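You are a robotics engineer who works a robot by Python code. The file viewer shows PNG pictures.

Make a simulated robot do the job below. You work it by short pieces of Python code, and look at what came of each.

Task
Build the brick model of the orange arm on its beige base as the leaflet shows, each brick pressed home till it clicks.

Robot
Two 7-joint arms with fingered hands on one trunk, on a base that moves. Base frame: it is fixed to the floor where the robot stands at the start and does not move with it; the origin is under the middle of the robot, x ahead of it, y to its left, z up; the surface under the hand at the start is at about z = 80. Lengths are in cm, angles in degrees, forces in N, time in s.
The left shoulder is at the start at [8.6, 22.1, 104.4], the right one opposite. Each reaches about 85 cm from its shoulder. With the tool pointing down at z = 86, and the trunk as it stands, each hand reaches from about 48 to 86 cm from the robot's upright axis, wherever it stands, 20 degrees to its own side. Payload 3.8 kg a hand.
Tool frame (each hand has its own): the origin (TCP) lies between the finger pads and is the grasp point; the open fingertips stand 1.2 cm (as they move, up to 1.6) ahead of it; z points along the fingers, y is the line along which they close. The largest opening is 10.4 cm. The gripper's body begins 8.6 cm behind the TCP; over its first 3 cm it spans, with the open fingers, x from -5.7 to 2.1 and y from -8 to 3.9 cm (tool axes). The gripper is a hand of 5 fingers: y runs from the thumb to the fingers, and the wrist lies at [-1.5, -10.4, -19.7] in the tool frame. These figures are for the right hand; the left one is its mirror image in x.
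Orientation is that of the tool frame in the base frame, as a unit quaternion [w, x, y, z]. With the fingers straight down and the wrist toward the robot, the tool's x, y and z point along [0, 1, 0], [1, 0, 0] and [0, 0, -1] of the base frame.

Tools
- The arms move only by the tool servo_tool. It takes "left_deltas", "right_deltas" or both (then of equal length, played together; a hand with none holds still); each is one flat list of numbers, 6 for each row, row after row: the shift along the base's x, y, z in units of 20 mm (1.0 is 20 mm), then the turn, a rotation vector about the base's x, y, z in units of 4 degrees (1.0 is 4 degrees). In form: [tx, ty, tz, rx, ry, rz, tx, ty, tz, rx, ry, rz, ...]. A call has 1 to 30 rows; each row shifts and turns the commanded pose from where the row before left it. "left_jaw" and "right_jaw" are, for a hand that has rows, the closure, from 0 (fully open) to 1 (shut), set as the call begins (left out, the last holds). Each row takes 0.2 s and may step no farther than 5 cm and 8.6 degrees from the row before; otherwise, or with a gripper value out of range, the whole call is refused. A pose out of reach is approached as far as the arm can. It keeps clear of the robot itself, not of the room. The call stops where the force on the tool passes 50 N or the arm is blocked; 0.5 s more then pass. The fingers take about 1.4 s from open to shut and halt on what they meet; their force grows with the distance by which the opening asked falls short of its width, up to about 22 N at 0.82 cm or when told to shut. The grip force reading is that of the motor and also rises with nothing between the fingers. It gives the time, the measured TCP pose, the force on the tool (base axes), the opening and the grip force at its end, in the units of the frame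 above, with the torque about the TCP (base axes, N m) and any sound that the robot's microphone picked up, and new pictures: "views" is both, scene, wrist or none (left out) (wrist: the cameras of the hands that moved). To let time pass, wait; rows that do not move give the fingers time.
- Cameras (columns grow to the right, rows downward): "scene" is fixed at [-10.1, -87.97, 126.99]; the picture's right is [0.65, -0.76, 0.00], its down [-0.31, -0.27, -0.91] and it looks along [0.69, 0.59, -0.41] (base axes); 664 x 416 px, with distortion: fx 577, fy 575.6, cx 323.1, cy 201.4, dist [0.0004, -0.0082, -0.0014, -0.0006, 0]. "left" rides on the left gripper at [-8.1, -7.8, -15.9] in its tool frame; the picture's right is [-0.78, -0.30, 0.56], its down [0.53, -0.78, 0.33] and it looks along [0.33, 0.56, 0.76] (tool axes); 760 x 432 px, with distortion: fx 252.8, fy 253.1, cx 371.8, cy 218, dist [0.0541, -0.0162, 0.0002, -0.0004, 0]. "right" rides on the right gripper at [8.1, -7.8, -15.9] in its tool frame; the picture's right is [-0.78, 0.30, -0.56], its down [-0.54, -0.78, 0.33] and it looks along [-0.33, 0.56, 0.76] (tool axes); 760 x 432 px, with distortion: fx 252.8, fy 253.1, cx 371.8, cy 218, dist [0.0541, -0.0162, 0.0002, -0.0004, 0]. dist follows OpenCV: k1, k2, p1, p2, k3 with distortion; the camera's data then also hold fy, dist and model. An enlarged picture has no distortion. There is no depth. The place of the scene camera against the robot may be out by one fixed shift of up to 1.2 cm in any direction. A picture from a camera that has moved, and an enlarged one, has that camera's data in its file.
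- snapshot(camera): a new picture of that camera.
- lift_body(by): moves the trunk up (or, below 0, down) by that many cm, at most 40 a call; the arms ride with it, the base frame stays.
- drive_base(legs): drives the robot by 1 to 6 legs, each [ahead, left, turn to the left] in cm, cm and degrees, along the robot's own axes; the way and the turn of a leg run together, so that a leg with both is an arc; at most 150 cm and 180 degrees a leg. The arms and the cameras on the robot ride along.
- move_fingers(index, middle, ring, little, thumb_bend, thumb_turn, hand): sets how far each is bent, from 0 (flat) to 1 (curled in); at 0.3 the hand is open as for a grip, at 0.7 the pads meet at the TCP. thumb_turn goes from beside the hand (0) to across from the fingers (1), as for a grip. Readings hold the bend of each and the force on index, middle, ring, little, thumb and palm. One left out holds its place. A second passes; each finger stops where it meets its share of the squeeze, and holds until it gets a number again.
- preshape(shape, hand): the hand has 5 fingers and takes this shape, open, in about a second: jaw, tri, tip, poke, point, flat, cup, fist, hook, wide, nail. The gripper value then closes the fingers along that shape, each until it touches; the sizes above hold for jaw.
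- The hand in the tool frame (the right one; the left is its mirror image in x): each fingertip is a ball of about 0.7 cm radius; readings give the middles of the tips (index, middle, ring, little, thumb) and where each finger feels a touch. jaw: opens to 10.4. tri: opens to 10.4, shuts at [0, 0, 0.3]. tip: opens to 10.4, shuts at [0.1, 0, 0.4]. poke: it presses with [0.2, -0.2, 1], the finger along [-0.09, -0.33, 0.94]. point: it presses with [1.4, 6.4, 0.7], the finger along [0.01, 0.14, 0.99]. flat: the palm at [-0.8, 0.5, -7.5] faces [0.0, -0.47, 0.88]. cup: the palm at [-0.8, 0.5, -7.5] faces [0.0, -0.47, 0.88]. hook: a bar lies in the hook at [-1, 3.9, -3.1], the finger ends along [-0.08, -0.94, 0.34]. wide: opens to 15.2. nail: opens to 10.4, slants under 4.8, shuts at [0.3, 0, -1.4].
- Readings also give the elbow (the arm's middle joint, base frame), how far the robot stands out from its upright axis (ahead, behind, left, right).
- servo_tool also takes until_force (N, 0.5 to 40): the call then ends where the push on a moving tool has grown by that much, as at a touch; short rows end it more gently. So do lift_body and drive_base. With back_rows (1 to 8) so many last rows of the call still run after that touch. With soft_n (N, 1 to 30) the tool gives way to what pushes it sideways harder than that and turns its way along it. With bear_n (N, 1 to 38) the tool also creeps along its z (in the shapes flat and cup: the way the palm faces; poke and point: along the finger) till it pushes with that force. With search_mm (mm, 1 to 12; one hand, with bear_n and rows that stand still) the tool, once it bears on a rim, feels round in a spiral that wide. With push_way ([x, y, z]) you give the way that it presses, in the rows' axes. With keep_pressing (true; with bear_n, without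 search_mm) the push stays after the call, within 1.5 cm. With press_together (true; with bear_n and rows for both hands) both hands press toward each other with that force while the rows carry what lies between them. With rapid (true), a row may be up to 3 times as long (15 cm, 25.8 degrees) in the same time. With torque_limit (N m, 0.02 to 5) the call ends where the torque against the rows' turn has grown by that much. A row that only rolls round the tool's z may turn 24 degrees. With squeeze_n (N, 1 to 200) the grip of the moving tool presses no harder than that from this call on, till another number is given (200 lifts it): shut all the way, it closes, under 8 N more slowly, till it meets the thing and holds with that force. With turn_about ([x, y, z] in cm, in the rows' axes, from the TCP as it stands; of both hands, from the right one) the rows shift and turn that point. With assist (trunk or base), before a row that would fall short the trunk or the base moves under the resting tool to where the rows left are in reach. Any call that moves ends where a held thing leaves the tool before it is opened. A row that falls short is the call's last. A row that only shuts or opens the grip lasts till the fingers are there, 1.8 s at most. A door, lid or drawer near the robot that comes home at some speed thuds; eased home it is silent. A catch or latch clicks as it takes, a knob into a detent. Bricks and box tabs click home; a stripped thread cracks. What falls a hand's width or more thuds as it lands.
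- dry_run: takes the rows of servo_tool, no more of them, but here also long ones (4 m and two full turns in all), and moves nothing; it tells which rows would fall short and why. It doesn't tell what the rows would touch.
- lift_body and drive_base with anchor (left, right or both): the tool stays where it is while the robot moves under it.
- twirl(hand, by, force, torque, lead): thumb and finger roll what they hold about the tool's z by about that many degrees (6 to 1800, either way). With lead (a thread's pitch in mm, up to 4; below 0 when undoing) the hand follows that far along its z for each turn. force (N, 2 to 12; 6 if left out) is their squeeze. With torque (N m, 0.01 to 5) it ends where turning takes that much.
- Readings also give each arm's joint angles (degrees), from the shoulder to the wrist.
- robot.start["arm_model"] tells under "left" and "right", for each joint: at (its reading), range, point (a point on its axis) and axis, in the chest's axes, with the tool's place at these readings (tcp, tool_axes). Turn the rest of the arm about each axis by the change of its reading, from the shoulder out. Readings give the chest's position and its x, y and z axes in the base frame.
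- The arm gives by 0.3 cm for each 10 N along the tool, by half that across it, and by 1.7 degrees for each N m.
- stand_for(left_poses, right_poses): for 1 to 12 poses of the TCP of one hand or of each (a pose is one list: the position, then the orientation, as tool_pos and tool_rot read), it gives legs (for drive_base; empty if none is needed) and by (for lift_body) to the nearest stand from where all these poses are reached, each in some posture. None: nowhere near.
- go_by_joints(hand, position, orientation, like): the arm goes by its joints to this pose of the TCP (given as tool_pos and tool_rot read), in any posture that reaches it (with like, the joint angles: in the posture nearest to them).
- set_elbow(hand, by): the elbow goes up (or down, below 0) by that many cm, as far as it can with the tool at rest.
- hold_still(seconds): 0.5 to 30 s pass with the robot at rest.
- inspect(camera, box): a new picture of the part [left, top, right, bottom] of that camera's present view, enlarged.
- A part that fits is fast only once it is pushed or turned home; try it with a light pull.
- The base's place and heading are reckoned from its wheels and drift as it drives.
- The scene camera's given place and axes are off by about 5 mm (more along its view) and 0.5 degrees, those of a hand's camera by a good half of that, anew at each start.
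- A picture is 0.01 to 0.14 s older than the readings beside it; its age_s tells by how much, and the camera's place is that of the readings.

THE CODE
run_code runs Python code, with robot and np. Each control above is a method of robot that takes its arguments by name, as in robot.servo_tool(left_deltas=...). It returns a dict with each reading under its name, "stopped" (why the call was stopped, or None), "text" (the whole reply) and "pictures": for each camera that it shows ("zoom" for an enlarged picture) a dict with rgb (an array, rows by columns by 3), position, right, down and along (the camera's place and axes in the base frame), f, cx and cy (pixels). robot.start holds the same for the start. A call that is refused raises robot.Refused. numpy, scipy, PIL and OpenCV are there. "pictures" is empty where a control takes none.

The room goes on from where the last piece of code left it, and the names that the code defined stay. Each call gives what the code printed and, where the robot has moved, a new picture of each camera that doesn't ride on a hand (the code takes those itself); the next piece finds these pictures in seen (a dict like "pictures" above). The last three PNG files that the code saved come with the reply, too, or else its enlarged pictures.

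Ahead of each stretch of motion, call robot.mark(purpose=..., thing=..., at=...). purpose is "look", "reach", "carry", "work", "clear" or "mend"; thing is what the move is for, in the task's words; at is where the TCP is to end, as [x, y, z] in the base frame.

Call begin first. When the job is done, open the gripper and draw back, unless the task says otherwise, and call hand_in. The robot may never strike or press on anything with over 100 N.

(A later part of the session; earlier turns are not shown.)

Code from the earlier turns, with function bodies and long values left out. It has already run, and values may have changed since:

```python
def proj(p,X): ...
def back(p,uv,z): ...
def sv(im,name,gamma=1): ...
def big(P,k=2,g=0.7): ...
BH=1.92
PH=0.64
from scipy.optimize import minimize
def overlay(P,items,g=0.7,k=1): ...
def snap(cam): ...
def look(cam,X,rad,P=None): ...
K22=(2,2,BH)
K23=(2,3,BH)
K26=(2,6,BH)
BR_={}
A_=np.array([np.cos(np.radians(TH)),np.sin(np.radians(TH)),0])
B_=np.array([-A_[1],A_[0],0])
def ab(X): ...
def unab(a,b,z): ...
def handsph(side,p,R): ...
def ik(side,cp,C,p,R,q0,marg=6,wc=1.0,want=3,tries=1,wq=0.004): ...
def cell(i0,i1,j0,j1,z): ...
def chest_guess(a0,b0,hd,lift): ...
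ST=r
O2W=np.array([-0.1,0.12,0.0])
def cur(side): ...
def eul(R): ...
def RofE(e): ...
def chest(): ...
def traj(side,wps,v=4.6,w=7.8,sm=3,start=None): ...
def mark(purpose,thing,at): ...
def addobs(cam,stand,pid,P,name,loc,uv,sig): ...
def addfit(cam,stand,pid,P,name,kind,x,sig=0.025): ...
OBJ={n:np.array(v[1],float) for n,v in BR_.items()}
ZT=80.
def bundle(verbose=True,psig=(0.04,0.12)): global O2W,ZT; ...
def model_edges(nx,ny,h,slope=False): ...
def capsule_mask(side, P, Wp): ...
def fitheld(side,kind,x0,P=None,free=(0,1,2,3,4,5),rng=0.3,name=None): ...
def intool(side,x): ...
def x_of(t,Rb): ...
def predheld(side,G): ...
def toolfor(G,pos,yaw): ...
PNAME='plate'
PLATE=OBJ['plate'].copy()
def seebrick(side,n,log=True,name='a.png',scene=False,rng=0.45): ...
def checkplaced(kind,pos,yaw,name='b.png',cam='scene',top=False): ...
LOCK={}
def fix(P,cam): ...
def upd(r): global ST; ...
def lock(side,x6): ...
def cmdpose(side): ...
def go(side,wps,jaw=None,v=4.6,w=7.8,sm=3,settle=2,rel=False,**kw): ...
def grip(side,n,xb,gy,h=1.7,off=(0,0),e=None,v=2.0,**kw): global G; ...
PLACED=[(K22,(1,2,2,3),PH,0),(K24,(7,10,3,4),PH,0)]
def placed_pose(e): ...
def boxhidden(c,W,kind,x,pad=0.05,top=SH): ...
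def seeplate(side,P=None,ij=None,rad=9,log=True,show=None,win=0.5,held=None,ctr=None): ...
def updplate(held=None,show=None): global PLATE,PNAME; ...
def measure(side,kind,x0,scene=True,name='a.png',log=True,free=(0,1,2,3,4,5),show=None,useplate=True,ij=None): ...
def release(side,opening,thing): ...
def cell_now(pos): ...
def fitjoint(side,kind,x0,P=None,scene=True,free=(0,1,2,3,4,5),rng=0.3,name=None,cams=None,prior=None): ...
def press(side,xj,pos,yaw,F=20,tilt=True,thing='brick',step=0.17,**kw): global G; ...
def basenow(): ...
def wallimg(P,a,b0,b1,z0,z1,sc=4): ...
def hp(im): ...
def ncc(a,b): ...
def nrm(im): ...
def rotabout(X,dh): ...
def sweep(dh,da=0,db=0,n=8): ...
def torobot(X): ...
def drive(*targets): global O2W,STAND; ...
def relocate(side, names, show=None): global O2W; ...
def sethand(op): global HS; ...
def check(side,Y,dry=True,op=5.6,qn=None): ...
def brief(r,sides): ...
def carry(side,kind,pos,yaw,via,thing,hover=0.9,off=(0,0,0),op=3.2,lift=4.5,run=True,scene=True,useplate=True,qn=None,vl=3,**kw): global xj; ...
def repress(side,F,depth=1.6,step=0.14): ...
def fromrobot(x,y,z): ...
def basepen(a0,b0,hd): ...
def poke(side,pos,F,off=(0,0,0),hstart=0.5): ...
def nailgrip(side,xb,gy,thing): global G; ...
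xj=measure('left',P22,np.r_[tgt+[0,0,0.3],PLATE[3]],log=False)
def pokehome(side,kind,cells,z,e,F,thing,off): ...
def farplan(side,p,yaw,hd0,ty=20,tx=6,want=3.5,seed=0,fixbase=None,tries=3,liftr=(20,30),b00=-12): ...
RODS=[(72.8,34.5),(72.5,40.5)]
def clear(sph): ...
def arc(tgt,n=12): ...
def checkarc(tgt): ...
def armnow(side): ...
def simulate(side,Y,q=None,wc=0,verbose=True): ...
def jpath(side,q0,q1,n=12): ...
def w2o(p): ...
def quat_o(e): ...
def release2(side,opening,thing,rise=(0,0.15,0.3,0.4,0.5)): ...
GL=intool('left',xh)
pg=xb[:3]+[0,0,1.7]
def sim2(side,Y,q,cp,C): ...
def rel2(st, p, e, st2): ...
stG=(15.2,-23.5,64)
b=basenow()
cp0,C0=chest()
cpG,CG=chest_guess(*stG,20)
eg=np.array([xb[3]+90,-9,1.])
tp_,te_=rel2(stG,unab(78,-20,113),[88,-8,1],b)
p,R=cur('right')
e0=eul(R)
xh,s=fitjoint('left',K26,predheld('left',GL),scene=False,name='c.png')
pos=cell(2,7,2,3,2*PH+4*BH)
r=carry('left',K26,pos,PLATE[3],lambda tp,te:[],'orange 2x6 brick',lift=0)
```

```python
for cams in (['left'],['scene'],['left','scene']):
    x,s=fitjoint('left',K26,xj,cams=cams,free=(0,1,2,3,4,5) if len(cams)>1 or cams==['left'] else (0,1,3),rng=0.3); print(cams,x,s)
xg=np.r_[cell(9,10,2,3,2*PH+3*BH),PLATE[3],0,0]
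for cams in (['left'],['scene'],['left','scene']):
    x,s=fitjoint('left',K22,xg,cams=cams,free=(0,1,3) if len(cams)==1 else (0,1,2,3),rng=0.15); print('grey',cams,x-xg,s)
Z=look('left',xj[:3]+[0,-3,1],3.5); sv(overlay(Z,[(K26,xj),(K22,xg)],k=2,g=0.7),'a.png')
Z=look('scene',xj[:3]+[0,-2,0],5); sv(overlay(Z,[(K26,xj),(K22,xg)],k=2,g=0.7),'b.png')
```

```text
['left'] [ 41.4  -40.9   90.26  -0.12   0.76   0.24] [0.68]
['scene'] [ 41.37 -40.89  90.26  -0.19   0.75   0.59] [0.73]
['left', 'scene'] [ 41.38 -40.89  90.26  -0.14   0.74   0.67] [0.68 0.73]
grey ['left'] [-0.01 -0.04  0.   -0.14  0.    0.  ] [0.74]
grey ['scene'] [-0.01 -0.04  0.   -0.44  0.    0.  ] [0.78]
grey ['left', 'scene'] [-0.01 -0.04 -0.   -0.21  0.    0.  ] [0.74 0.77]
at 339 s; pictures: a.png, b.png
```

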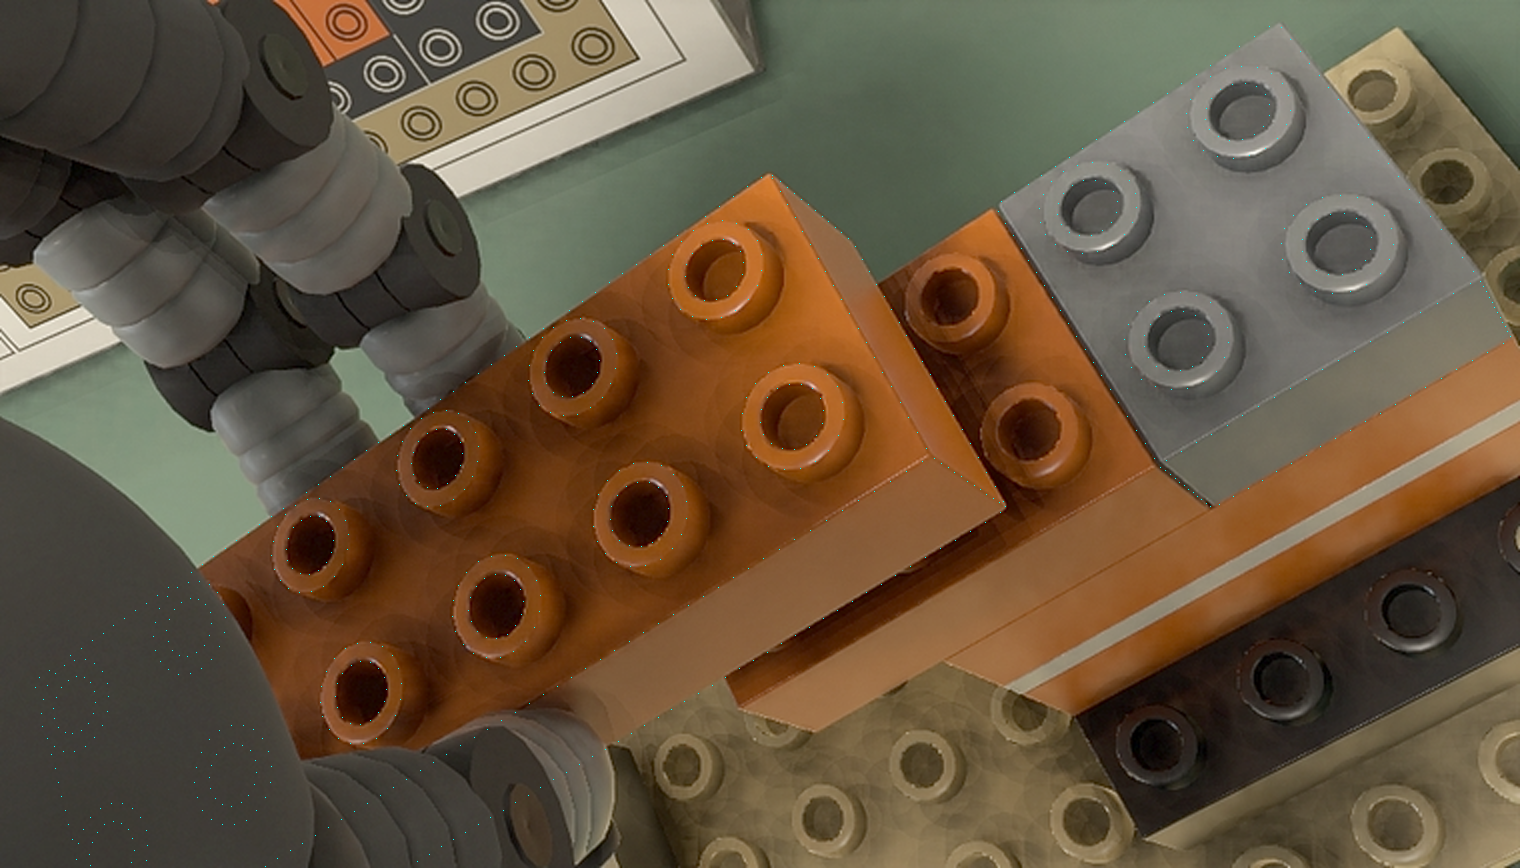

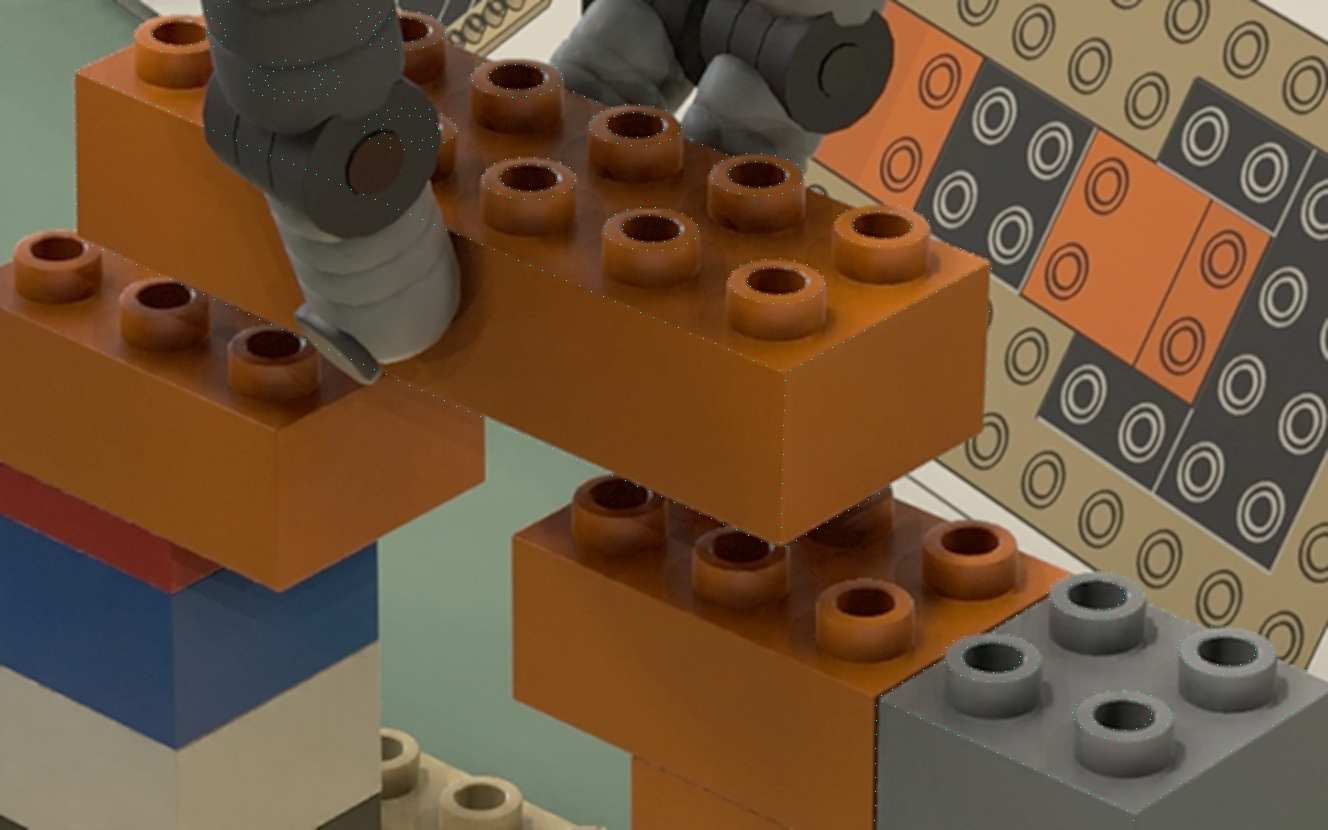

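```python
pos=cell(2,7,2,3,2*PH+4*BH)
r=press('left',xj,pos+[0,-0.02,0],PLATE[3],F=34,thing='orange 2x6 brick')
print([l for l in r['text'].split('\n') if 'heard' in l])
Z=look('scene',pos+[0,0,0.5],6); sv(big(Z,2),'a.png')
```

```text
corr [ 0.11  0.47 -1.28] [-0.57 -0.73 -0.62] cmd-meas [0.09 0.12 0.09]
left t342.5 p [ 41.61 -40.21  90.32] e [-2.24 -0.81 -0.34] F [-0.1, 1.2, 27.4] T [0.02, 0.03, -0.01] w 2.61 gf 22.5 ff [11.4, 14.2, 0.1, 0.0, 25.0, 0.0]
  >> ['heard: click']
pred [ 41.47 -40.53  88.76  -0.47  -1.13  -0.25] target [ 41.5  -40.45  88.99] CLICK
['heard: click']
at 342 s; pictures: scene, a.png
```

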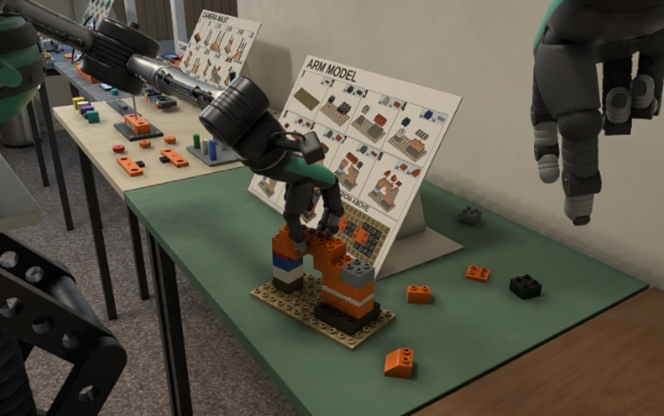

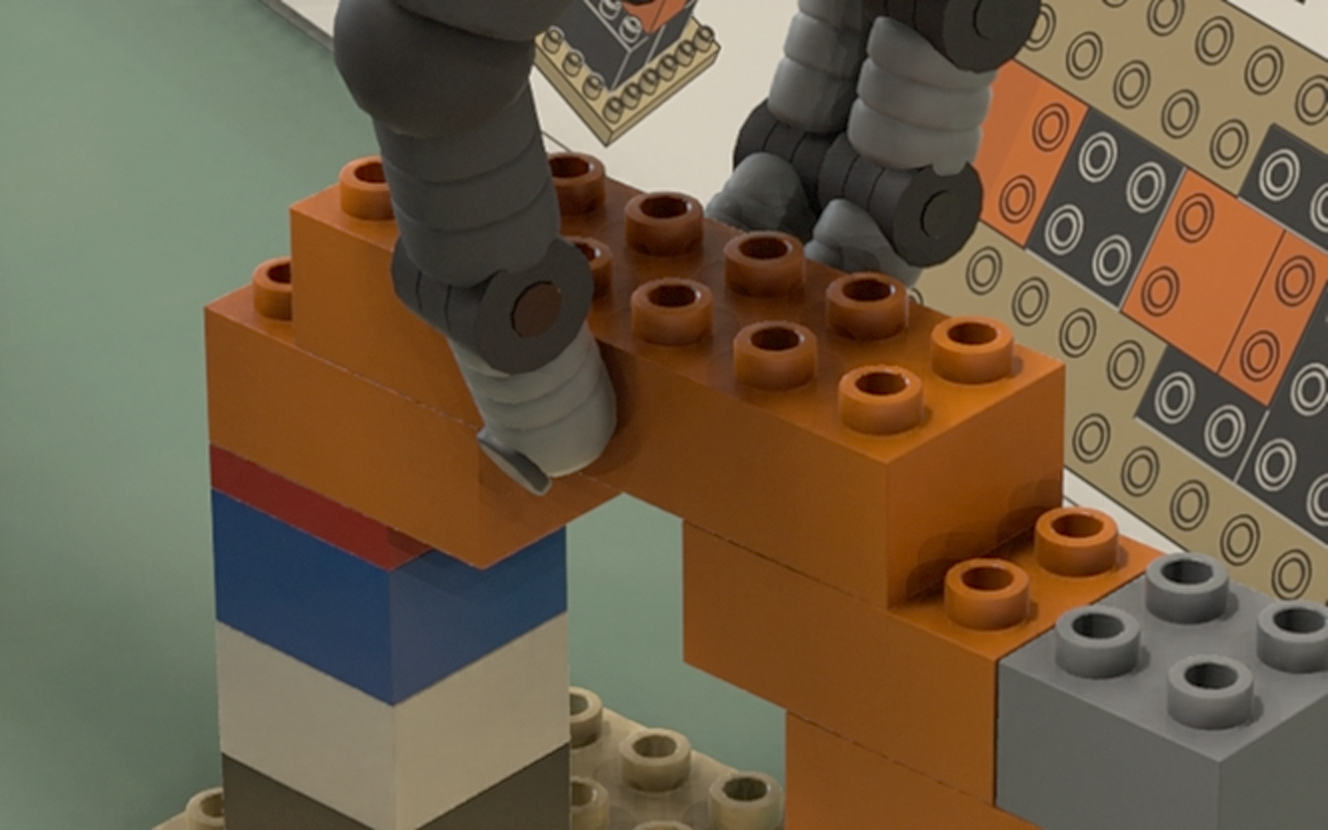

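```python
PLACED.append((K26,(2,7,2,3),2*PH+4*BH,0))
xk=BR_['black4H'][1]; print(xk,ab(xk[:3])); sethand(5.0)
pk=xk[:3]+[0,0,1.7]
for hd in (-40,-54,-65,-78):
    a0=37.7-16*abs(np.cos(np.radians(hd)))-16.5*abs(np.sin(np.radians(hd)))
    for b0 in (-4,2,8):
        x,t=farplan('left',pk,xk[3],hd,ty=12,tx=8,fixbase=(a0,b0,hd,20),tries=2); print(t)
```

```text
[ 87.71 -15.74  80.03 -74.19] [88.76  7.97 80.03]
err 0.0/0.0 arm 3.0 hand 1.8(20) base [ 14.8  -4.  -40.   20. ] tilt y-8 x-8 q [ 45.  56. -57.  26. 139. -54. -82.] elbow [ 56.  20. 114.] wrist [86. 21. 99.]
err 0.0/0.0 arm 3.4 hand 2.4(20) base [ 14.8   2.  -40.   20. ] tilt y-11 x-5 q [ 50.  47. -48.  21. 121. -57. -73.] elbow [ 57.  22. 113.] wrist [ 87.  21. 100.]
err 0.0/0.0 arm 3.6 hand 2.4(20) base [ 14.8   8.  -40.   20. ] tilt y-9 x-2 q [ 52.  42. -45.  24. 105. -53. -62.] elbow [ 57.  25. 113.] wrist [ 87.  20. 101.]
err 0.0/0.0 arm 3.2 hand 2.5(20) base [ 15.  -4. -54.  20.] tilt y-12 x-7 q [  4.  69. -22.  35. 147. -56. -82.] elbow [ 58.  20. 115.] wrist [87. 22. 99.]
err 0.0/0.0 arm 4.4 hand 2.6(13) base [ 14.9   2.  -54.   20. ] tilt y-12 x-3 q [ 10.  68. -24.  43. 133. -50. -68.] elbow [ 58.  25. 115.] wrist [ 88.  21. 100.]
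err 0.0/0.0 arm 5.3 hand 2.6(13) base [ 14.9   8.  -54.   20. ] tilt y-11 x-2 q [ 21.  67. -35.  47. 127. -45. -59.] elbow [ 59.  29. 115.] wrist [ 88.  20. 100.]
err 0.0/0.0 arm 3.2 hand 2.6(20) base [ 16.  -4. -65.  20.] tilt y-12 x-7 q [-43.  65.  19.  44. 154. -54. -86.] elbow [ 59.  20. 116.] wrist [87. 22. 99.]
err 0.0/0.0 arm 4.3 hand 2.6(13) base [ 16.   2. -65.  20.] tilt y-12 x-3 q [-45.  72.  13.  53. 157. -44. -78.] elbow [ 61.  25. 119.] wrist [ 88.  21. 100.]
err 0.0/0.0 arm 4.3 hand 2.4(13) base [ 16.   8. -65.  20.] tilt y-10 x2 q [-31.  82.  -8.  58. 156. -36. -66.] elbow [ 63.  27. 121.] wrist [ 88.  19. 101.]
err 0.0/0.0 arm 2.8 hand 2.2(20) base [ 18.2  -4.  -78.   20. ] tilt y-11 x-8 q [ 114.  133. -139.   52.  156.  -54.  -91.] elbow [ 59.  19. 117.] wrist [86. 22. 99.]
err 0.0/0.0 arm 4.0 hand 2.6(13) base [ 18.2   2.  -78.   20. ] tilt y-12 x-3 q [-57.  43.  50.  61. 124. -52. -68.] elbow [ 58.  24. 115.] wrist [ 88.  20. 100.]
err 0.0/0.0 arm 2.8 hand 1.2(20) base [ 18.2   8.  -78.   20. ] tilt y-3 x5 q [  86.  114. -134.   76.  158.  -23.  -70.] elbow [ 65.  26. 125.] wrist [ 86.  17. 102.]
at 342 s; pictures: none, as the robot has not moved
```

```python
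LOCK.clear(); Ps=snap('scene')
pb=back(Ps,np.array([[135.,122]]),83.0)[0]; print('pole base',ab(pb),RODS)
for z in (90,95,100): print(z,proj(Ps,np.array([[pb[0],pb[1],z]])))
stH=(14.9,3,-54); b=basenow(); cp0,C0=chest(); cpH,CH=chest_guess(*stH,20)
ek=np.array([xk[3],-11,-3.]); p,R=cur('left'); e0=eul(R)
for tv,ev in [(unab(62,22,93),[-68,-8,-2]),(unab(66,22,95),[-70,-10,-2]),(unab(58,14,93),[-65,-8,-2]),(unab(60,20,88),[-70,-10,-2])]:
    tp_,te_=rel2(stH,tv,ev,b)
    Y1=traj('left',[(p+[0,0,4],e0,3),([49,-20,94],[-5,-2,0]),([53,0,91],[-8,-6,0]),([48,18,91],[-10,-8,0]),(tp_,te_)]); o1=sim2('left',Y1,np.array(ST['left_joint angles'],float),cp0,C0)
    W=[(unab(78,24,91),ek),(unab(87,22,89),ek),(unab(89.3,15,87.5),ek),(pk+[0,0,4.5]+B_*1,ek,3.5),(pk+[0,0,3],ek,3),(pk,ek,1.5)]
    Y2=traj('left',W,start=(tv,RofE(ev))); o2=sim2('left',Y2,o1[-1][3],cpH,CH); sethand(5)
    print('travel',np.round(tp_),np.round(te_),np.round(ab(tp_)),'q',np.round(o1[-1][3]),'err %.1f'%max(a[2] for a in o1),'elbow',np.round(o1[-1][4]))
    print('  arm',np.round([a[1] for a in o2],1),'err %.1f'%max(a[2] for a in o2),np.round(o2[-1][3]),np.round(o2[-1][4]))
    print('  hand',np.round([clear(handsph('left',y[:3],RofE(y[3:]))).min() for y in Y2],1))
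    check('left',Y1,op=5)
```

```text
pole base [55.04 66.65 83.  ] [(72.8, 34.5), (72.5, 40.5)]
90 [[131.46  96.36]]
95 [[128.86  77.44]]
100 [[126.18  58.  ]]
travel [30. 29. 93.] [-10.  -8.  -2.] [21. 36. 93.] q [  31.  136. -104.  124.   46.   27.   41.] err 0.0 elbow [  1.  30. 143.]
  arm [15.8 13.4 10.5  8.6  8.1  8.7  9.8 10.5  9.5  7.   5.4  4.5  4.3  4.3] err 0.0 [ 30.  74. -63.  45. -22.  44. 105.] [ 60.  25. 118.]
  hand [5.2 4.5 3.4 2.6 2.1 4.  6.7 4.9 3.  2.5 0.9 1.2 1.9 2.4 2.6]
rows 22 hand clr 10.6 at row 0 sph 5; arm clr 29.1 at 2; ikerr 0.0; q_end [  39.  137. -107.  124.   33.   24.   51.] elbow [ -2.  29. 141.]
every row is in reach
travel [32. 32. 95.] [-12. -10.  -2.] [23. 39. 95.] q [ 18. 134. -93. 117.  46.  36.  49.] err 0.0 elbow [  6.  31. 144.]
  arm [14.3 12.1  9.6  8.4  8.6  9.6 10.5  9.8  7.2  5.5  4.6  4.4  4.3] err 0.0 [ 26.  74. -56.  45. -26.  44. 106.] [ 60.  25. 117.]
  hand [3.6 3.1 3.3 2.5 3.6 6.3 5.2 3.1 2.6 1.  1.1 1.9 2.3 2.6]
rows 22 hand clr 10.6 at row 0 sph 5; arm clr 29.1 at 2; ikerr 0.0; q_end [ 30. 134. -97. 117.  32.  32.  60.] elbow [  2.  30. 142.]
every row is in reach
travel [32. 20. 93.] [-7. -8. -2.] [25. 28. 93.] q [  53.  139. -110.  140.   39.    2.   44.] err 0.0 elbow [ -6.  28. 138.]
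  arm [20.2 17.5 13.8 10.7  8.7  8.   8.5  9.5 10.5  9.9  7.2  5.5  4.5  4.3  4.2] err 0.0 [ 35.  75. -71.  45. -17.  43. 103.] [ 60.  25. 118.]
  hand [ 5.8  4.6  2.4 -0.2  1.2  2.7  3.6  6.2  5.3  3.2  2.6  1.   1.1  1.9  2.3  2.6]
rows 21 hand clr 10.6 at row 0 sph 5; arm clr 29.1 at 2; ikerr 0.0; q_end [  53.  140. -111.  140.   27.    2.   55.] elbow [ -6.  28. 138.]
every row is in reach
travel [29. 26. 88.] [-12. -10.  -2.] [21. 33. 88.] q [  43.  128. -114.  122.   44.   22.   37.] err 0.0 elbow [ -1.  32. 138.]
  arm [13.5 11.5  9.2  7.9  7.6  8.   8.9 10.  10.3  9.1  6.8  5.3  4.5  4.3  4.2] err 0.0 [ 34.  75. -69.  45. -18.  43. 104.] [ 60.  25. 118.]
  hand [3.2 2.8 2.  2.4 1.1 2.3 4.6 7.1 4.3 2.9 2.1 0.8 1.2 1.9 2.4 2.6]
rows 22 hand clr 10.6 at row 0 sph 5; arm clr 29.1 at 2; ikerr 0.0; q_end [  49.  130. -117.  122.   32.   19.   46.] elbow [ -2.  31. 137.]
every row is in reach
at 342 s; pictures: scene
```

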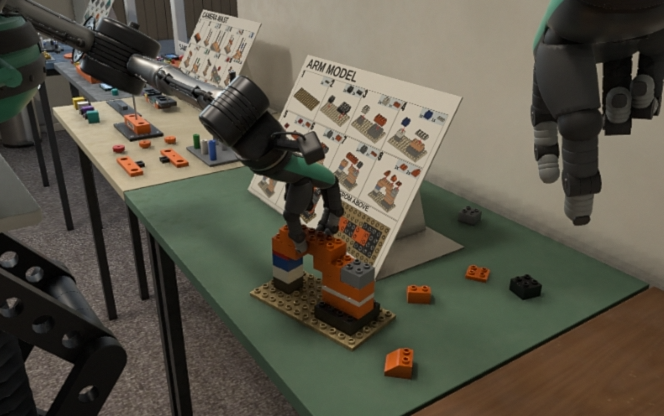

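```python
def pathclr(side,Y,op=5):
    sethand(op); Yd=np.vstack([Y,(Y[1:]+Y[:-1])/2]); return np.array([clear(handsph(side,y[:3],RofE(y[3:]))).min() for y in Yd])
tv,ev=unab(62,23,94),[-70,-10,-2]
def mk(u): return [(unab(74,u[0],u[1]),[u[2],-11,-3]),(unab(83,u[3],u[4]),[u[5],-11,-3]),(unab(u[6],16,u[7]),[u[8],-11,-3]),(unab(u[9],9,u[10]),ek,3.5),(pk+[0,0,3],ek,3)]
u0=np.array([24,92,-74,24,90,-74,89.5,87,-76,89.2,85.5])
def cost(u):
    c=pathclr('left',traj('left',mk(u),start=(tv,RofE(ev)))); return np.sum(np.maximum(3.2-c,0)**2)+0.003*np.sum((u-u0)**2*[1,1,.2,1,1,.2,1,1,.2,1,1])+10*max(0,85.2-u[10])**2+10*max(0,85.5-u[7])**2
s=minimize(cost,u0,method='Powell',options=dict(maxfev=500,xtol=0.2,ftol=0.01)); uH=s.x; print(np.round(uH,1))
Y2=traj('left',mk(uH)+[(pk,ek,1.5)],start=(tv,RofE(ev))); print(np.round(pathclr('left',Y2)[:len(Y2)],1))
tp_,te_=rel2(stH,tv,ev,b); print(tp_,te_)
pm=cell(9,10,1,4,3*PH+5*BH)+[0,0,1.7]; em=np.array([-90.7,-11,-3])
Yb=Y2[::-1]
Y3=traj('left',[(unab(60,10,97),[-75,-11,-3]),(unab(60,-10,98),[-82,-11,-3]),(pm+[0,0,4],em),(pm,em,1.5)],start=(tv,RofE(ev)))
for nm,qs in dict(high=np.array([31,136,-104,124,46,27,41.]),low=np.array([20,70,-20,120,40,-70,0.]),mid=np.array([60,100,-70,120,80,-50,-20.])).items():
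    q1,e,cl,pts=ik('left',cp0,C0,tp_,RofE(te_),qs,marg=4,wc=0,wq=0.01)
    o2=sim2('left',Y2,q1,cpH,CH); ob=sim2('left',Yb,o2[-1][3],cpH,CH); o3=sim2('left',Y3,ob[-1][3],cpH,CH)
    print(nm,np.round(q1),round(e,1),np.round(ab(pts[3])),'in: clr %.1f err %.1f'%(min(a[1] for a in o2),max(a[2] for a in o2)),np.round(o2[-1][3]),'back',np.round(ob[-1][3]),'to model err %.1f'%max(a[2] for a in o3),np.round(o3[-1][3]),'maxq4',round(max(a[3][3] for a in o3)))
print(np.round(pathclr('left',Y3,3.2)[:len(Y3)],1))
```

```text
[ 21.5  95.6 -54.7  24.4  90.1 -74.   89.5  86.6 -80.9  89.2  85. ]
[6.2 5.4 3.7 3.3 4.6 4.  5.8 6.1 3.8 2.4 2.1 1.5 1.9 2.3 2.6]
[28.83 29.81 94.  ] [-12.46 -10.    -2.  ]
high [  26.  136. -102.  122.   42.   34.   45.] 0.0 [  2.  30. 143.] in: clr 4.3 err 0.0 [ 30.  75. -64.  45. -21.  44. 105.] back [  38.  138. -107.  122.   27.   30.   56.] to model err 2.3 [-65. 146.  37. 103.  46. -15.  89.] maxq4 139
low [ 19. 135. -99. 122.  51.  37.  39.] 0.0 [  5.  30. 144.] in: clr 4.3 err 0.0 [ 26.  74. -57.  45. -26.  44. 106.] back [  34.  137. -106.  122.   33.   31.   51.] to model err 0.0 [ 40.  35. -47.  98.  44. -59.  26.] maxq4 139
mid [  61.  143. -112.  121.  160.  -28.  -83.] 0.7 [ -8.  27. 136.] in: clr 4.2 err 2.6 [ 34.  75. -70.  45. 162. -43. -77.] back [-65.  13.  69. 122.  97. -67. -46.] to model err 0.0 [ 32.  27. -34.  98.  38. -66.  17.] maxq4 139
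[ 6.8  6.   5.1  4.4  5.1  5.6  5.7  5.8  6.1  6.7  7.6  8.6  9.7 11.  12.3 13.  12.7 12.3 12.1]
at 342 s; pictures: none, as the robot has not moved
```

```python
p,R=cur('left'); e0=eul(R)
wps=[(p+[0,0,4.5],e0,3),([49,-20,94],[-5,-2,0]),([53,0,91],[-8,-6,0]),([48,18,91.5],[-10,-8,0]),(tp_,te_)]
if check('left',traj('left',wps),op=5):
    r=release2('left',5.0,'orange 2x6 brick')
    mark('clear','orange 2x6 brick',tp_)
    r=go('left',wps,settle=0); print(r['left_joint angles'])
    updplate(); checkplaced(K26,cell(2,7,2,3,2*PH+4*BH),PLATE[3])
    checkarc(stG)
```

```text
rows 22 hand clr 10.6 at row 0 sph 5; arm clr 29.1 at 2; ikerr 0.0; q_end [  34.  137. -105.  122.   32.   31.   53.] elbow [ -0.  29. 142.]
every row is in reach
cmd-meas [ 0.04  0.01 -1.55]
left t343.2 p [ 41.64 -40.28  90.41] e [-2.24 -0.16 -0.16] F [1.9, -1.4, 1.5] T [0.01, -0.06, -0.02] w 2.54 gf 21.5 ff [9.6, 11.2, 0.0, 0.0, 20.2, 0.0]
left t345.6 p [ 41.58 -40.15  91.65] e [-2.24 -0.24 -0.08] F [0.6, 0.2, -0.3] T [-0.03, -0.01, -0.01] w 5.03 gf 0.0 ff [0.1, 0.1, 0.0, 0.0, 0.0, 0.0]
left t350.7 p [28.91 29.99 94.09] e [-12.68  -9.83  -1.96] F [1.2, -0.2, -0.2] T [0.01, 0.01, -0.02] w 5.03 gf 0.1 ff [0.0, 0.0, 0.0, 0.2, 0.0, 0.1]
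[12.8, 133.9, -97.4, 121.0, 55.5, 40.8, 35.9]
plate scene 28 / 30 0.16 [ 41.5  -42.03  80.05  -0.77  -0.02  -0.  ]
plate moved [ 0.01  0.    0.   -0.05]
placed dz -0.00 score 0.84
trunk gap [11.   9.8  8.6  7.6  6.6  5.7  4.9  4.2  3.6  3.2  2.8  2.6  2.5]
legs 36.3 48.6
left clr 45.3 end [-22.  11.  94.]
right clr 4.7 end [ 76. -17. 112.]
at 351 s; pictures: scene, b.png
```

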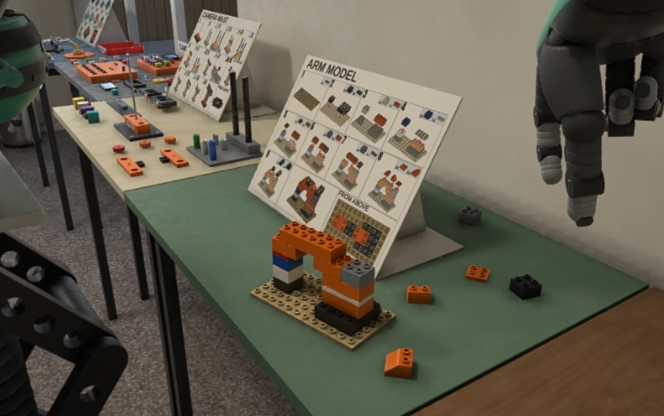

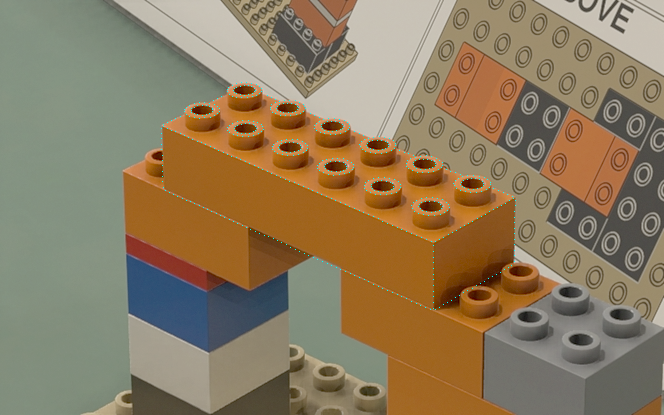

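```python
xb=BR_['greyB'][1]; pg=xb[:3]+[0,0,1.7]
mark('reach','grey 2x2 brick behind the leaflet',pg)
r=drive(stG); print(r['stopped'],[l for l in r['text'].split('\n') if 'heard' in l])
armnow('right'); print(ab(cur('right')[0]),eul(cur('right')[1]))
LOCK.clear(); sv(snap('right')['rgb'],'b.png')
pid=relocate('right',['oplate','greyB','slopeB','blackA'],show='a.png')
```

```text
legs [[ -2.3 -10.3  60.5]] base [ 15.53 -23.85  65.34]
left t353.7 p [-22.48  14.12  94.06] e [49.05 -9.82 -1.91] F [-0.8, -0.4, -0.3] T [-0.01, 0.0, 0.02] w 5.03 gf 0.0 ff [0.0, 0.0, 0.0, 0.1, 0.0, 0.0]
right t353.7 p [ 70.17 -38.75 112.96] e [89.03 -8.26  0.77] F [-0.5, 0.0, 0.1] T [-0.01, 0.02, -0.03] w 5.0 gf 0.0 ff [0.0, 0.0, 0.1, 0.0, 0.0, 0.0]
None []
q [55.6, 124.1, -61.5, 103.1, 138.5, -58.7, -69.4] elbow [ 55.3 -51.4 136. ] wrist [ 79.2 -29.  132.9] arm clr 17.9(0) hand clr 4.7(0) fkerr 0.05
[ 77.9  -18.86 112.96] [89.03 -8.26  0.77]
oplate [0.09 0.53 0.   0.4 ] 0.82
greyB [0.03 0.61 0.   0.23] 0.76
slopeB [0.05 0.46 0.   0.36] 0.78
blackA [-0.08  0.71  0.    3.19] 0.04
at 354 s; pictures: scene, b.png, a.png
```

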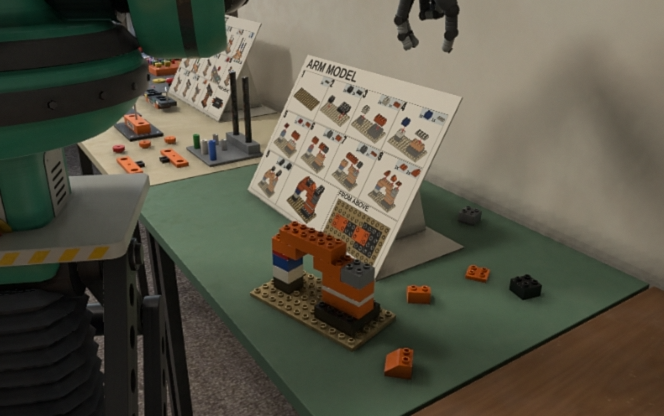

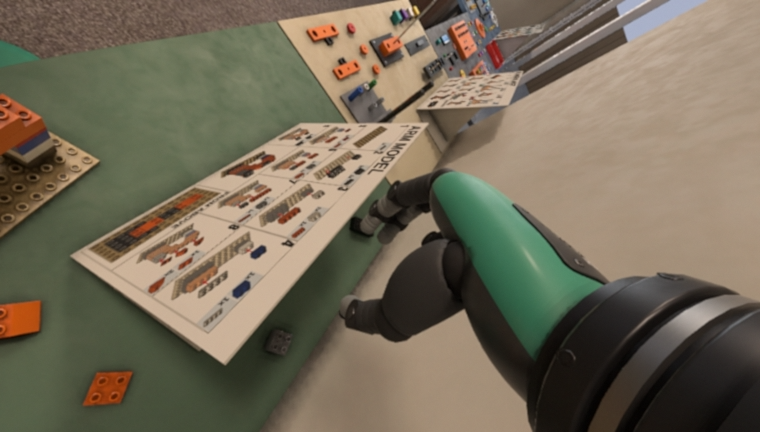

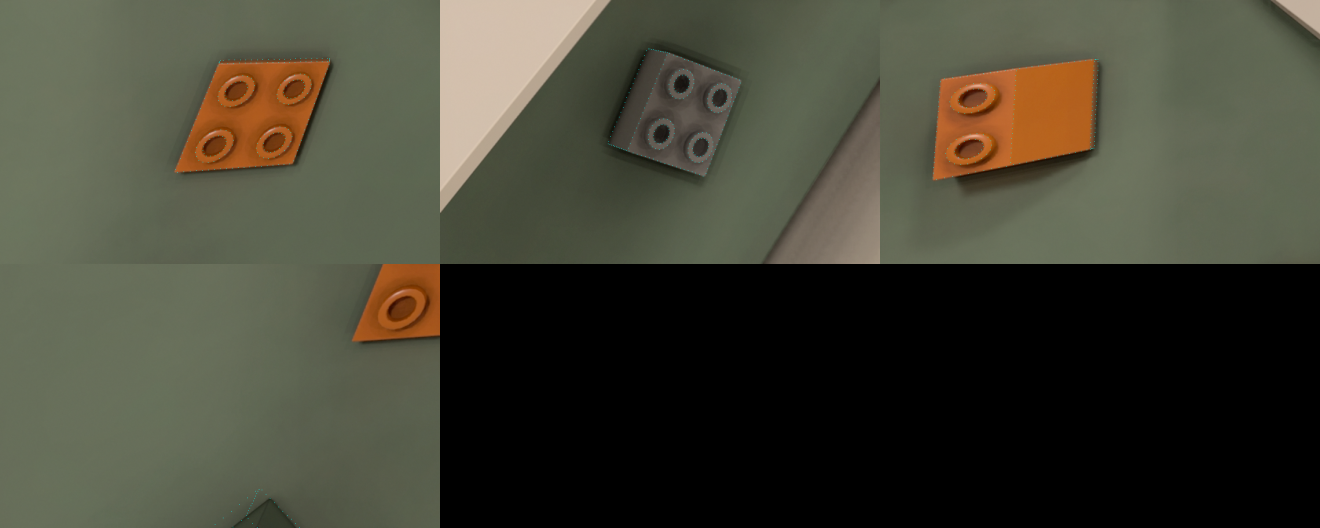

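```python
def reloc2():
    bundle(verbose=False); PLATE[:]=OBJ[PNAME]
    for n in BR_:
        if n in OBJ: BR_[n][1]=OBJ[n].copy()
    print('O2W',O2W,'ZT',ZT,'plate',PLATE,'base',basenow())
reloc2()
xb=BR_['greyB'][1]; pg=xb[:3]+[0,0,1.7]; eg=np.array([xb[3]+90,-8,1.])
wps=[(unab(87.5,-22,111),eg),(pg+[0,0,16]+A_*0.3,eg),(pg+[0,0,3],eg,3.5)]
Y=traj('right',wps+[(pg,eg,1.5)]); ok=check('right',Y,op=5); o=simulate('right',Y,verbose=False); print('arm clr',np.round([a[1] for a in o],1),np.round(o[-1][3]))
hc=pathclr('right',Y); print('hand clr',np.round(hc[:len(Y)],1))
if ok and min(a[1] for a in o)>2.5 and hc.min()>2.2:
    r=go('right',wps,settle=2); armnow('right'); print([l for l in r['text'].split('\n') if 'heard' in l])
    xb=seebrick('right','greyB',rng=0.6)
```

```text
O2W [-0.04 -0.21 -0.78] ZT 80.01444957913287 plate [ 41.53 -41.97  80.01  -0.66] base [ 15.65 -24.01  65.02]
rows 13 hand clr 3.4 at row 7 sph 18; arm clr 3.5 at 12; ikerr 0.0; q_end [   9.   72.  -28.   41.  135.  -61. -110.] elbow [ 63. -39. 116.]
every row is in reach
arm clr [16.4 13.5 10.   7.8  6.8  6.2  6.   6.   6.   5.5  4.3  3.7  3.5] [  38.   77.  -79.   41.  163.  -56. -119.]
hand clr [4.7 4.6 5.2 6.6 5.1 4.1 3.6 3.4 3.4 3.5 3.5 3.5 3.5 3.5]
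right t357.0 p [ 80.5  -44.5   84.57] e [92.6  -7.89  1.04] F [-0.2, -0.7, -1.9] T [-0.02, 0.03, -0.02] w 5.0 gf 0.1 ff [0.0, 0.1, 0.1, 0.0, 0.0, 0.1]
q [45.4, 82.5, -85.7, 47.3, 162.1, -55.8, -115.5] elbow [ 64.4 -39.2 121.7] wrist [ 91.5 -31.7 104.5] arm clr 5.2(4) hand clr 3.5(18) fkerr 0.16
[]
greyB right [ 80.55 -44.48  80.01   2.49] [ 0.06  0.03  0.   -0.18] 0.73
at 357 s; pictures: scene, a.png
```

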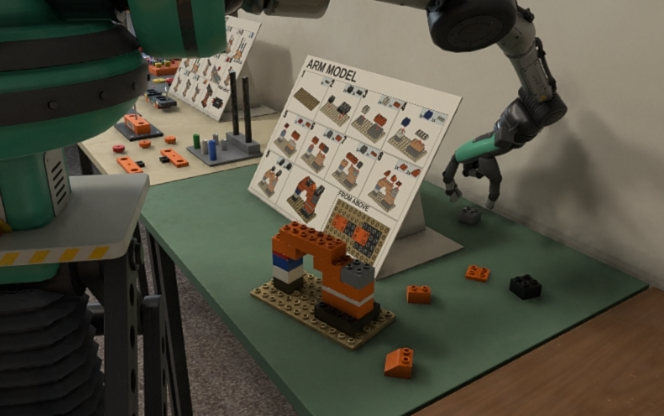

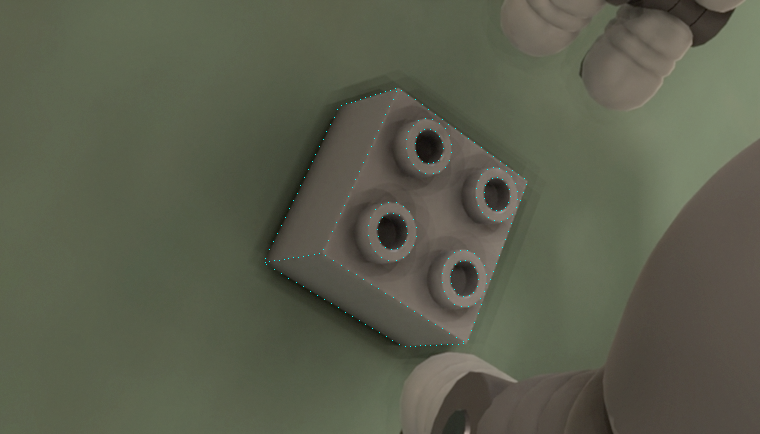

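```python
eg=np.array([xb[3]+90,-8,1.])
r=grip('right','greyB',xb,eg[0],h=1.65,e=eg,v=1.5); armnow('right')
xh,s=fitjoint('right',K22,np.r_[xb[:3],xb[3]+90,0,0],scene=False,name='a.png'); print(xh,s)
GR=intool('right',xh); print(GR[0])
stP=(11.8,-14.3,3); cpP,CP=chest_guess(*stP,20); cp0,C0=chest(); b=basenow(); p,R=cur('right'); e=eul(R)
pm,em=toolfor(GR,cell(9,10,2,3,2*PH+4*BH),PLATE[3]); print(pm,em)
for W in ([(p+[0,0,4],e,3),(unab(88,-30,93),e),(unab(78,-38,102),[85,-8,1])],[(p+[0,0,4],e,3),(unab(88,-30,95),e),(unab(84,-35,106),[88,-8,1])],[(p+[0,0,4],e,3),(p+[0,0,16],e),(unab(87,-22,111),e),(unab(76,-18,114),[85,-8,1])]):
    Y1=traj('right',W); o1=sim2('right',Y1,np.array(ST['right_joint angles'],float),cp0,C0)
    t2,e2=rel2(b,W[-1][0],W[-1][1],stP)
    Y2=traj('right',[(pm+[-2,-8,8],em+[5,0,0]),(pm+[0,0,3.5],em),(pm,em,1.5)],start=(t2,RofE(e2))); o2=sim2('right',Y2,o1[-1][3],cpP,CP)
    print(len(Y1),len(Y2),'hand %.1f arm %.1f'%(pathclr('right',Y1,3.2).min(),min(a[1] for a in o1)),np.round(o1[-1][3]),'at P',np.round(ab(t2)),'err %.1f'%max(a[2] for a in o2),np.round(o2[-1][3]),np.round(o2[-1][4]),'maxq4',round(max(a[3][3] for a in o2)))
```

```text
right t358.6 p [ 80.43 -44.38  81.72] e [92.6  -7.89  1.04] F [-0.6, -0.7, 0.5] T [0.02, -0.03, -0.02] w 5.0 gf 0.0 ff [0.0, 0.0, 0.0, 0.1, 0.0, 0.0]
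right t360.5 p [ 80.42 -44.41  81.72] e [92.6  -7.89  1.04] F [0.5, 0.1, -0.2] T [-0.04, -0.03, -0.01] w 2.59 gf 22.1 ff [11.2, 9.0, 0.0, 0.1, 20.2, 0.1]
[[0.83, 2.02, 0.36], [-1.03, 1.99, 0.22], [-2.55, -0.68, -6.11], [-3.59, -0.72, -6.65], [-0.01, -2.11, 0.28]] [[0.75, 1.55, 0.41], [-1.06, 1.57, 0.3], None, None, [-0.02, -1.64, 0.28]]
G [ 0.11 -0.04  1.71]
q [42.0, 77.6, -84.9, 41.4, 165.0, -56.1, -118.8] elbow [ 64.3 -37.7 119.6] wrist [ 91.3 -31.6 101.7] arm clr 3.4(4) hand clr 3.6(18) fkerr 0.08
[ 80.54 -44.28  80.02  91.84  -0.15  -0.51] [0.71]
[0.11 0.16 1.7 ]
[ 41.32 -48.26  90.68] [ 0.1  -7.38  0.87]
11 17 hand 3.0 arm 3.9 [  52.  136.  -93.   97.  163.  -54. -112.] at P [ 29. -76. 102.] err 3.7 [-46. 146.  -3. 130. 163.  34. -34.] [ 36. -52. 140.] maxq4 135
10 17 hand 3.6 arm 4.0 [  46.  127.  -81.   83.  163.  -63. -108.] at P [ 34. -80. 106.] err 3.7 [-46. 146.  -3. 130. 163.  34. -34.] [ 36. -52. 140.] maxq4 134
13 14 hand 3.4 arm 4.0 [ 48. 129. -57. 109. 142. -53. -65.] at P [ 45. -65. 114.] err 3.7 [-46. 146.  -3. 130. 163.  34. -34.] [ 36. -52. 140.] maxq4 134
at 361 s; pictures: scene, a.png
```

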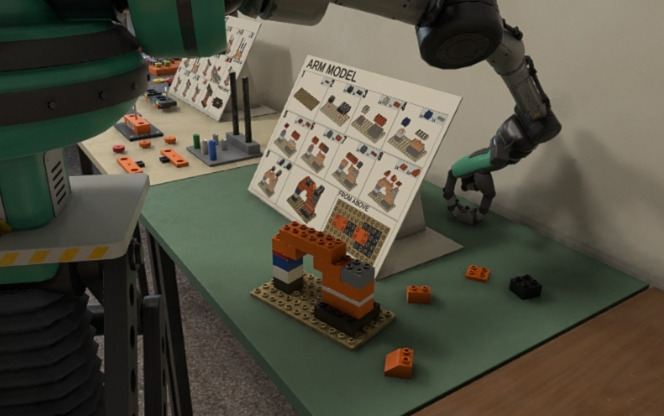

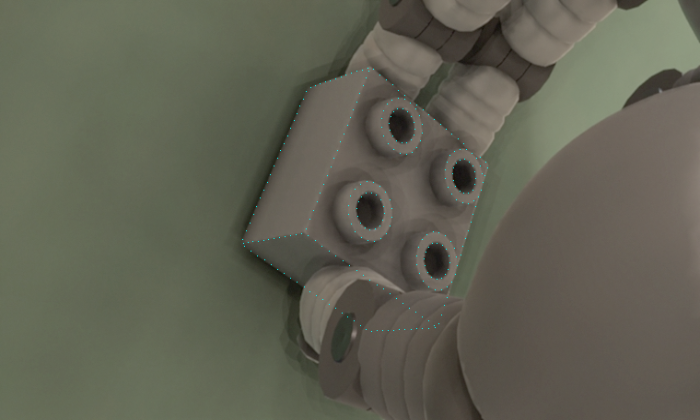

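```python
exits=[[(p+[0,0,4],e,3),(unab(88,-30,95),e),(unab(84,-35,106),[88,-8,1])],[(p+[0,0,4],e,3),(p+[0,0,16],e),(unab(87,-22,111),e),(unab(76,-18,114),[85,-8,1])],[(p+[0,0,4],e,3),(p+[0,0,16],e),(unab(87,-22,111),e),(unab(70,-18,115),[75,-4,3])]]
for W in exits:
    Y1=traj('right',W); o1=sim2('right',Y1,np.array(ST['right_joint angles'],float),cp0,C0)
    t2,e2=rel2(b,W[-1][0],W[-1][1],stP); print('exit',np.round(t2),np.round(e2),np.round(o1[-1][3]))
    for V in ([(pm+[-2,-3,9],em)],[(pm+[0,-14,6],em+[45,0,0])],[(pm+[0,-6,6],em+[50,0,0])],[(pm+[-6,-18,3],em+[30,0,0])],[(pm+[0,-20,1],em+[30,0,0]),(pm+[0,-8,4],em+[20,0,0])],[(pm+[2,-4,16],em+[20,0,0])]):
        Y2=traj('right',V+[(pm+[0,0,3.5],em),(pm,em,1.5)],start=(t2,RofE(e2))); o2=sim2('right',Y2,o1[-1][3],cpP,CP)
        print('  ',len(Y2),'err %.1f'%max(a[2] for a in o2),np.round(o2[-1][3]),np.round(o2[-1][4]),'maxq4',round(max(a[3][3] for a in o2)))
```

```text
exit [ 12. -86. 106.] [26. -8.  1.] [  46.  127.  -81.   83.  163.  -63. -108.]
   17 err 3.7 [-46. 146.  -3. 130. 163.  34. -34.] [ 36. -52. 140.] maxq4 140
   20 err 0.0 [ 16.  69. -41. 131.  27. -63.  46.] [ 22. -63. 115.] maxq4 133
   22 err 3.7 [-46. 146.  -3. 130. 163.  34. -34.] [ 36. -52. 140.] maxq4 132
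   17 err 3.7 [-46. 146.  -3. 130. 163.  34. -34.] [ 36. -52. 140.] maxq4 132
   19 err 0.0 [ 21.  71. -46. 131.  27. -62.  48.] [ 22. -63. 116.] maxq4 133
   19 err 3.7 [-46. 146.  -3. 130. 163.  34. -34.] [ 36. -52. 140.] maxq4 133
exit [ 27. -74. 114.] [23. -8.  1.] [ 48. 129. -57. 109. 142. -53. -65.]
   14 err 3.7 [-46. 146.  -3. 130. 163.  34. -34.] [ 36. -52. 140.] maxq4 139
   17 err 0.0 [ 28.  73. -54. 131.  27. -60.  51.] [ 23. -63. 117.] maxq4 133
   19 err 0.0 [ 24.  72. -50. 131.  27. -61.  50.] [ 23. -63. 117.] maxq4 133
   15 err 0.0 [ 30.  73. -57. 131.  27. -60.  52.] [ 23. -63. 118.] maxq4 133
   17 err 0.0 [ 29.  73. -55. 131.  27. -60.  51.] [ 23. -63. 117.] maxq4 133
   15 err 0.0 [-58. 120.  24. 131.  25. -46.  87.] [ 32. -60. 132.] maxq4 134
exit [ 25. -69. 115.] [13. -4.  3.] [ 46. 140. -54. 123. 143. -46. -49.]
   13 err 0.0 [ 15.  69. -39. 131.  27. -63.  45.] [ 22. -62. 115.] maxq4 141
   17 err 0.0 [ 21.  71. -47. 131.  27. -62.  48.] [ 22. -63. 116.] maxq4 133
   18 err 0.0 [ 15.  69. -40. 131.  27. -63.  46.] [ 22. -62. 115.] maxq4 133
   15 err 0.0 [ 26.  72. -52. 131.  27. -61.  50.] [ 23. -63. 117.] maxq4 133
   17 err 0.0 [ 21.  71. -47. 131.  27. -62.  49.] [ 22. -63. 116.] maxq4 133
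   14 err 0.0 [-58. 121.  24. 131.  24. -46.  88.] [ 32. -60. 132.] maxq4 134
at 361 s; pictures: none, as the robot has not moved
```

```python
W=[(p+[0,0,4],e,3),(p+[0,0,16],e),(unab(87,-22,111.5),e),(unab(75,-18,114.5),[83,-7,1])]
Y=traj('right',W)
if check('right',Y,op=3.2):
    mark('carry','grey 2x2 brick',pm)
    r=go('right',W,settle=0); armnow('right'); print([l for l in r['text'].split('\n') if 'heard' in l])
poses=dict(slA=(BR_['slopeA'][1][:3]+[0,0,1.3],[30,0,0]),slB=(BR_['slopeB'][1][:3]+[0,0,1.3],[125.4,0,0]),slBh=(BR_['slopeB'][1][:3]+[0,0,12],[110,0,0]),opl=(BR_['oplate'][1][:3]+[0,0,0.2],[16,0,0]),blA=(BR_['blackA'][1][:3]+[0,0,1.6],[-28,0,0]),
 s1=(cell(2,3,2,3,2*PH+5*BH)+[0,0,4.5],[0,0,0]),s2=(cell(6,7,2,3,2*PH+5*BH)+[0,0,4.5],[0,0,0]),pk=(cell(9,10,2,3,2*PH+5*BH)+[0,0,5],[0,0,0]),bl=(cell(4,5,2,3,2*PH+5*BH)+[0,0,6],[0,0,0]))
for st in [(11.8,-14.3,3),(9,-14.3,3),(9,-14.3,-3),(11.8,-12,-5),(7,-16,0),(11,-9,0)]:
    cpP,CP=chest_guess(*st,20); out=[]
    for n,(pp,ee) in poses.items():
        qs=np.array([40,70,-60,110,60,-60,20.]) if ee[0]<60 else np.array([55,60,-75,80,120,-60,-100.])
        q1,e1,cl,pts=ik('right',cpP,CP,pp,RofE(ee),qs,marg=2,wc=0,wq=0.01); out.append('%s %d/%d%s'%(n,q1[3],q1[5],'' if e1<0.1 else ' ERR%.1f'%e1))
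    print(st,' | '.join(out))
```

```text
rows 12 hand clr 3.6 at row 0 sph 18; arm clr 4.0 at 0; ikerr 0.0; q_end [ 59. 127. -60. 111. 133. -57. -55.] elbow [ 54. -53. 136.]
every row is in reach
right t363.4 p [ 67.63 -37.13 114.72] e [82.84 -7.06  1.1 ] F [-0.2, 0.3, -0.5] T [0.03, 0.01, 0.01] w 2.57 gf 21.9 ff [10.6, 9.9, 0.0, 0.0, 20.7, 0.1]
q [50.1, 130.6, -56.4, 111.4, 141.0, -52.6, -60.4] elbow [ 52.9 -52.  139.1] wrist [ 75.3 -28.2 134.6] arm clr 21.7(0) hand clr 6.8(1) fkerr 0.25
[]
(11.8, -14.3, 3) slA 103/-22 | slB 11/-94 ERR0.8 | slBh 52/-91 | opl 48/-39 | blA 52/-44 | s1 137/-75 | s2 136/-62 | pk 133/-53 | bl 138/-71
(9, -14.3, 3) slA 98/-27 | slB 11/-92 ERR2.9 | slBh 34/-95 | opl 29/-40 | blA 36/-39 | s1 132/-74 | s2 130/-63 | pk 128/-55 | bl 132/-70
(9, -14.3, -3) slA 93/-36 | slB 10/-91 ERR4.6 | slBh 11/-98 ERR0.8 | opl 11/-39 ERR1.2 | blA 11/-32 ERR0.5 | s1 127/-75 | s2 126/-66 | pk 123/-59 | bl 128/-72
(11.8, -12, -5) slA 95/-35 | slB 10/-93 ERR3.2 | slBh 28/-97 | opl 22/-42 | blA 32/-38 | s1 132/-73 | s2 130/-63 | pk 127/-56 | bl 132/-70
(7, -16, 0) slA 93/-34 | slB 10/-90 ERR5.1 | slBh 11/-97 ERR1.3 | opl 11/-37 ERR1.8 | blA 11/-33 ERR1.1 | s1 125/-76 | s2 124/-67 | pk 122/-61 | bl 125/-73
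(11, -9, 0) slA 93/-32 | slB 11/-94 ERR2.7 | slBh 34/-97 | opl 29/-43 | blA 37/-38 | s1 135/-66 | s2 131/-54 | pk 127/-46 | bl 135/-61
at 363 s; pictures: scene
```

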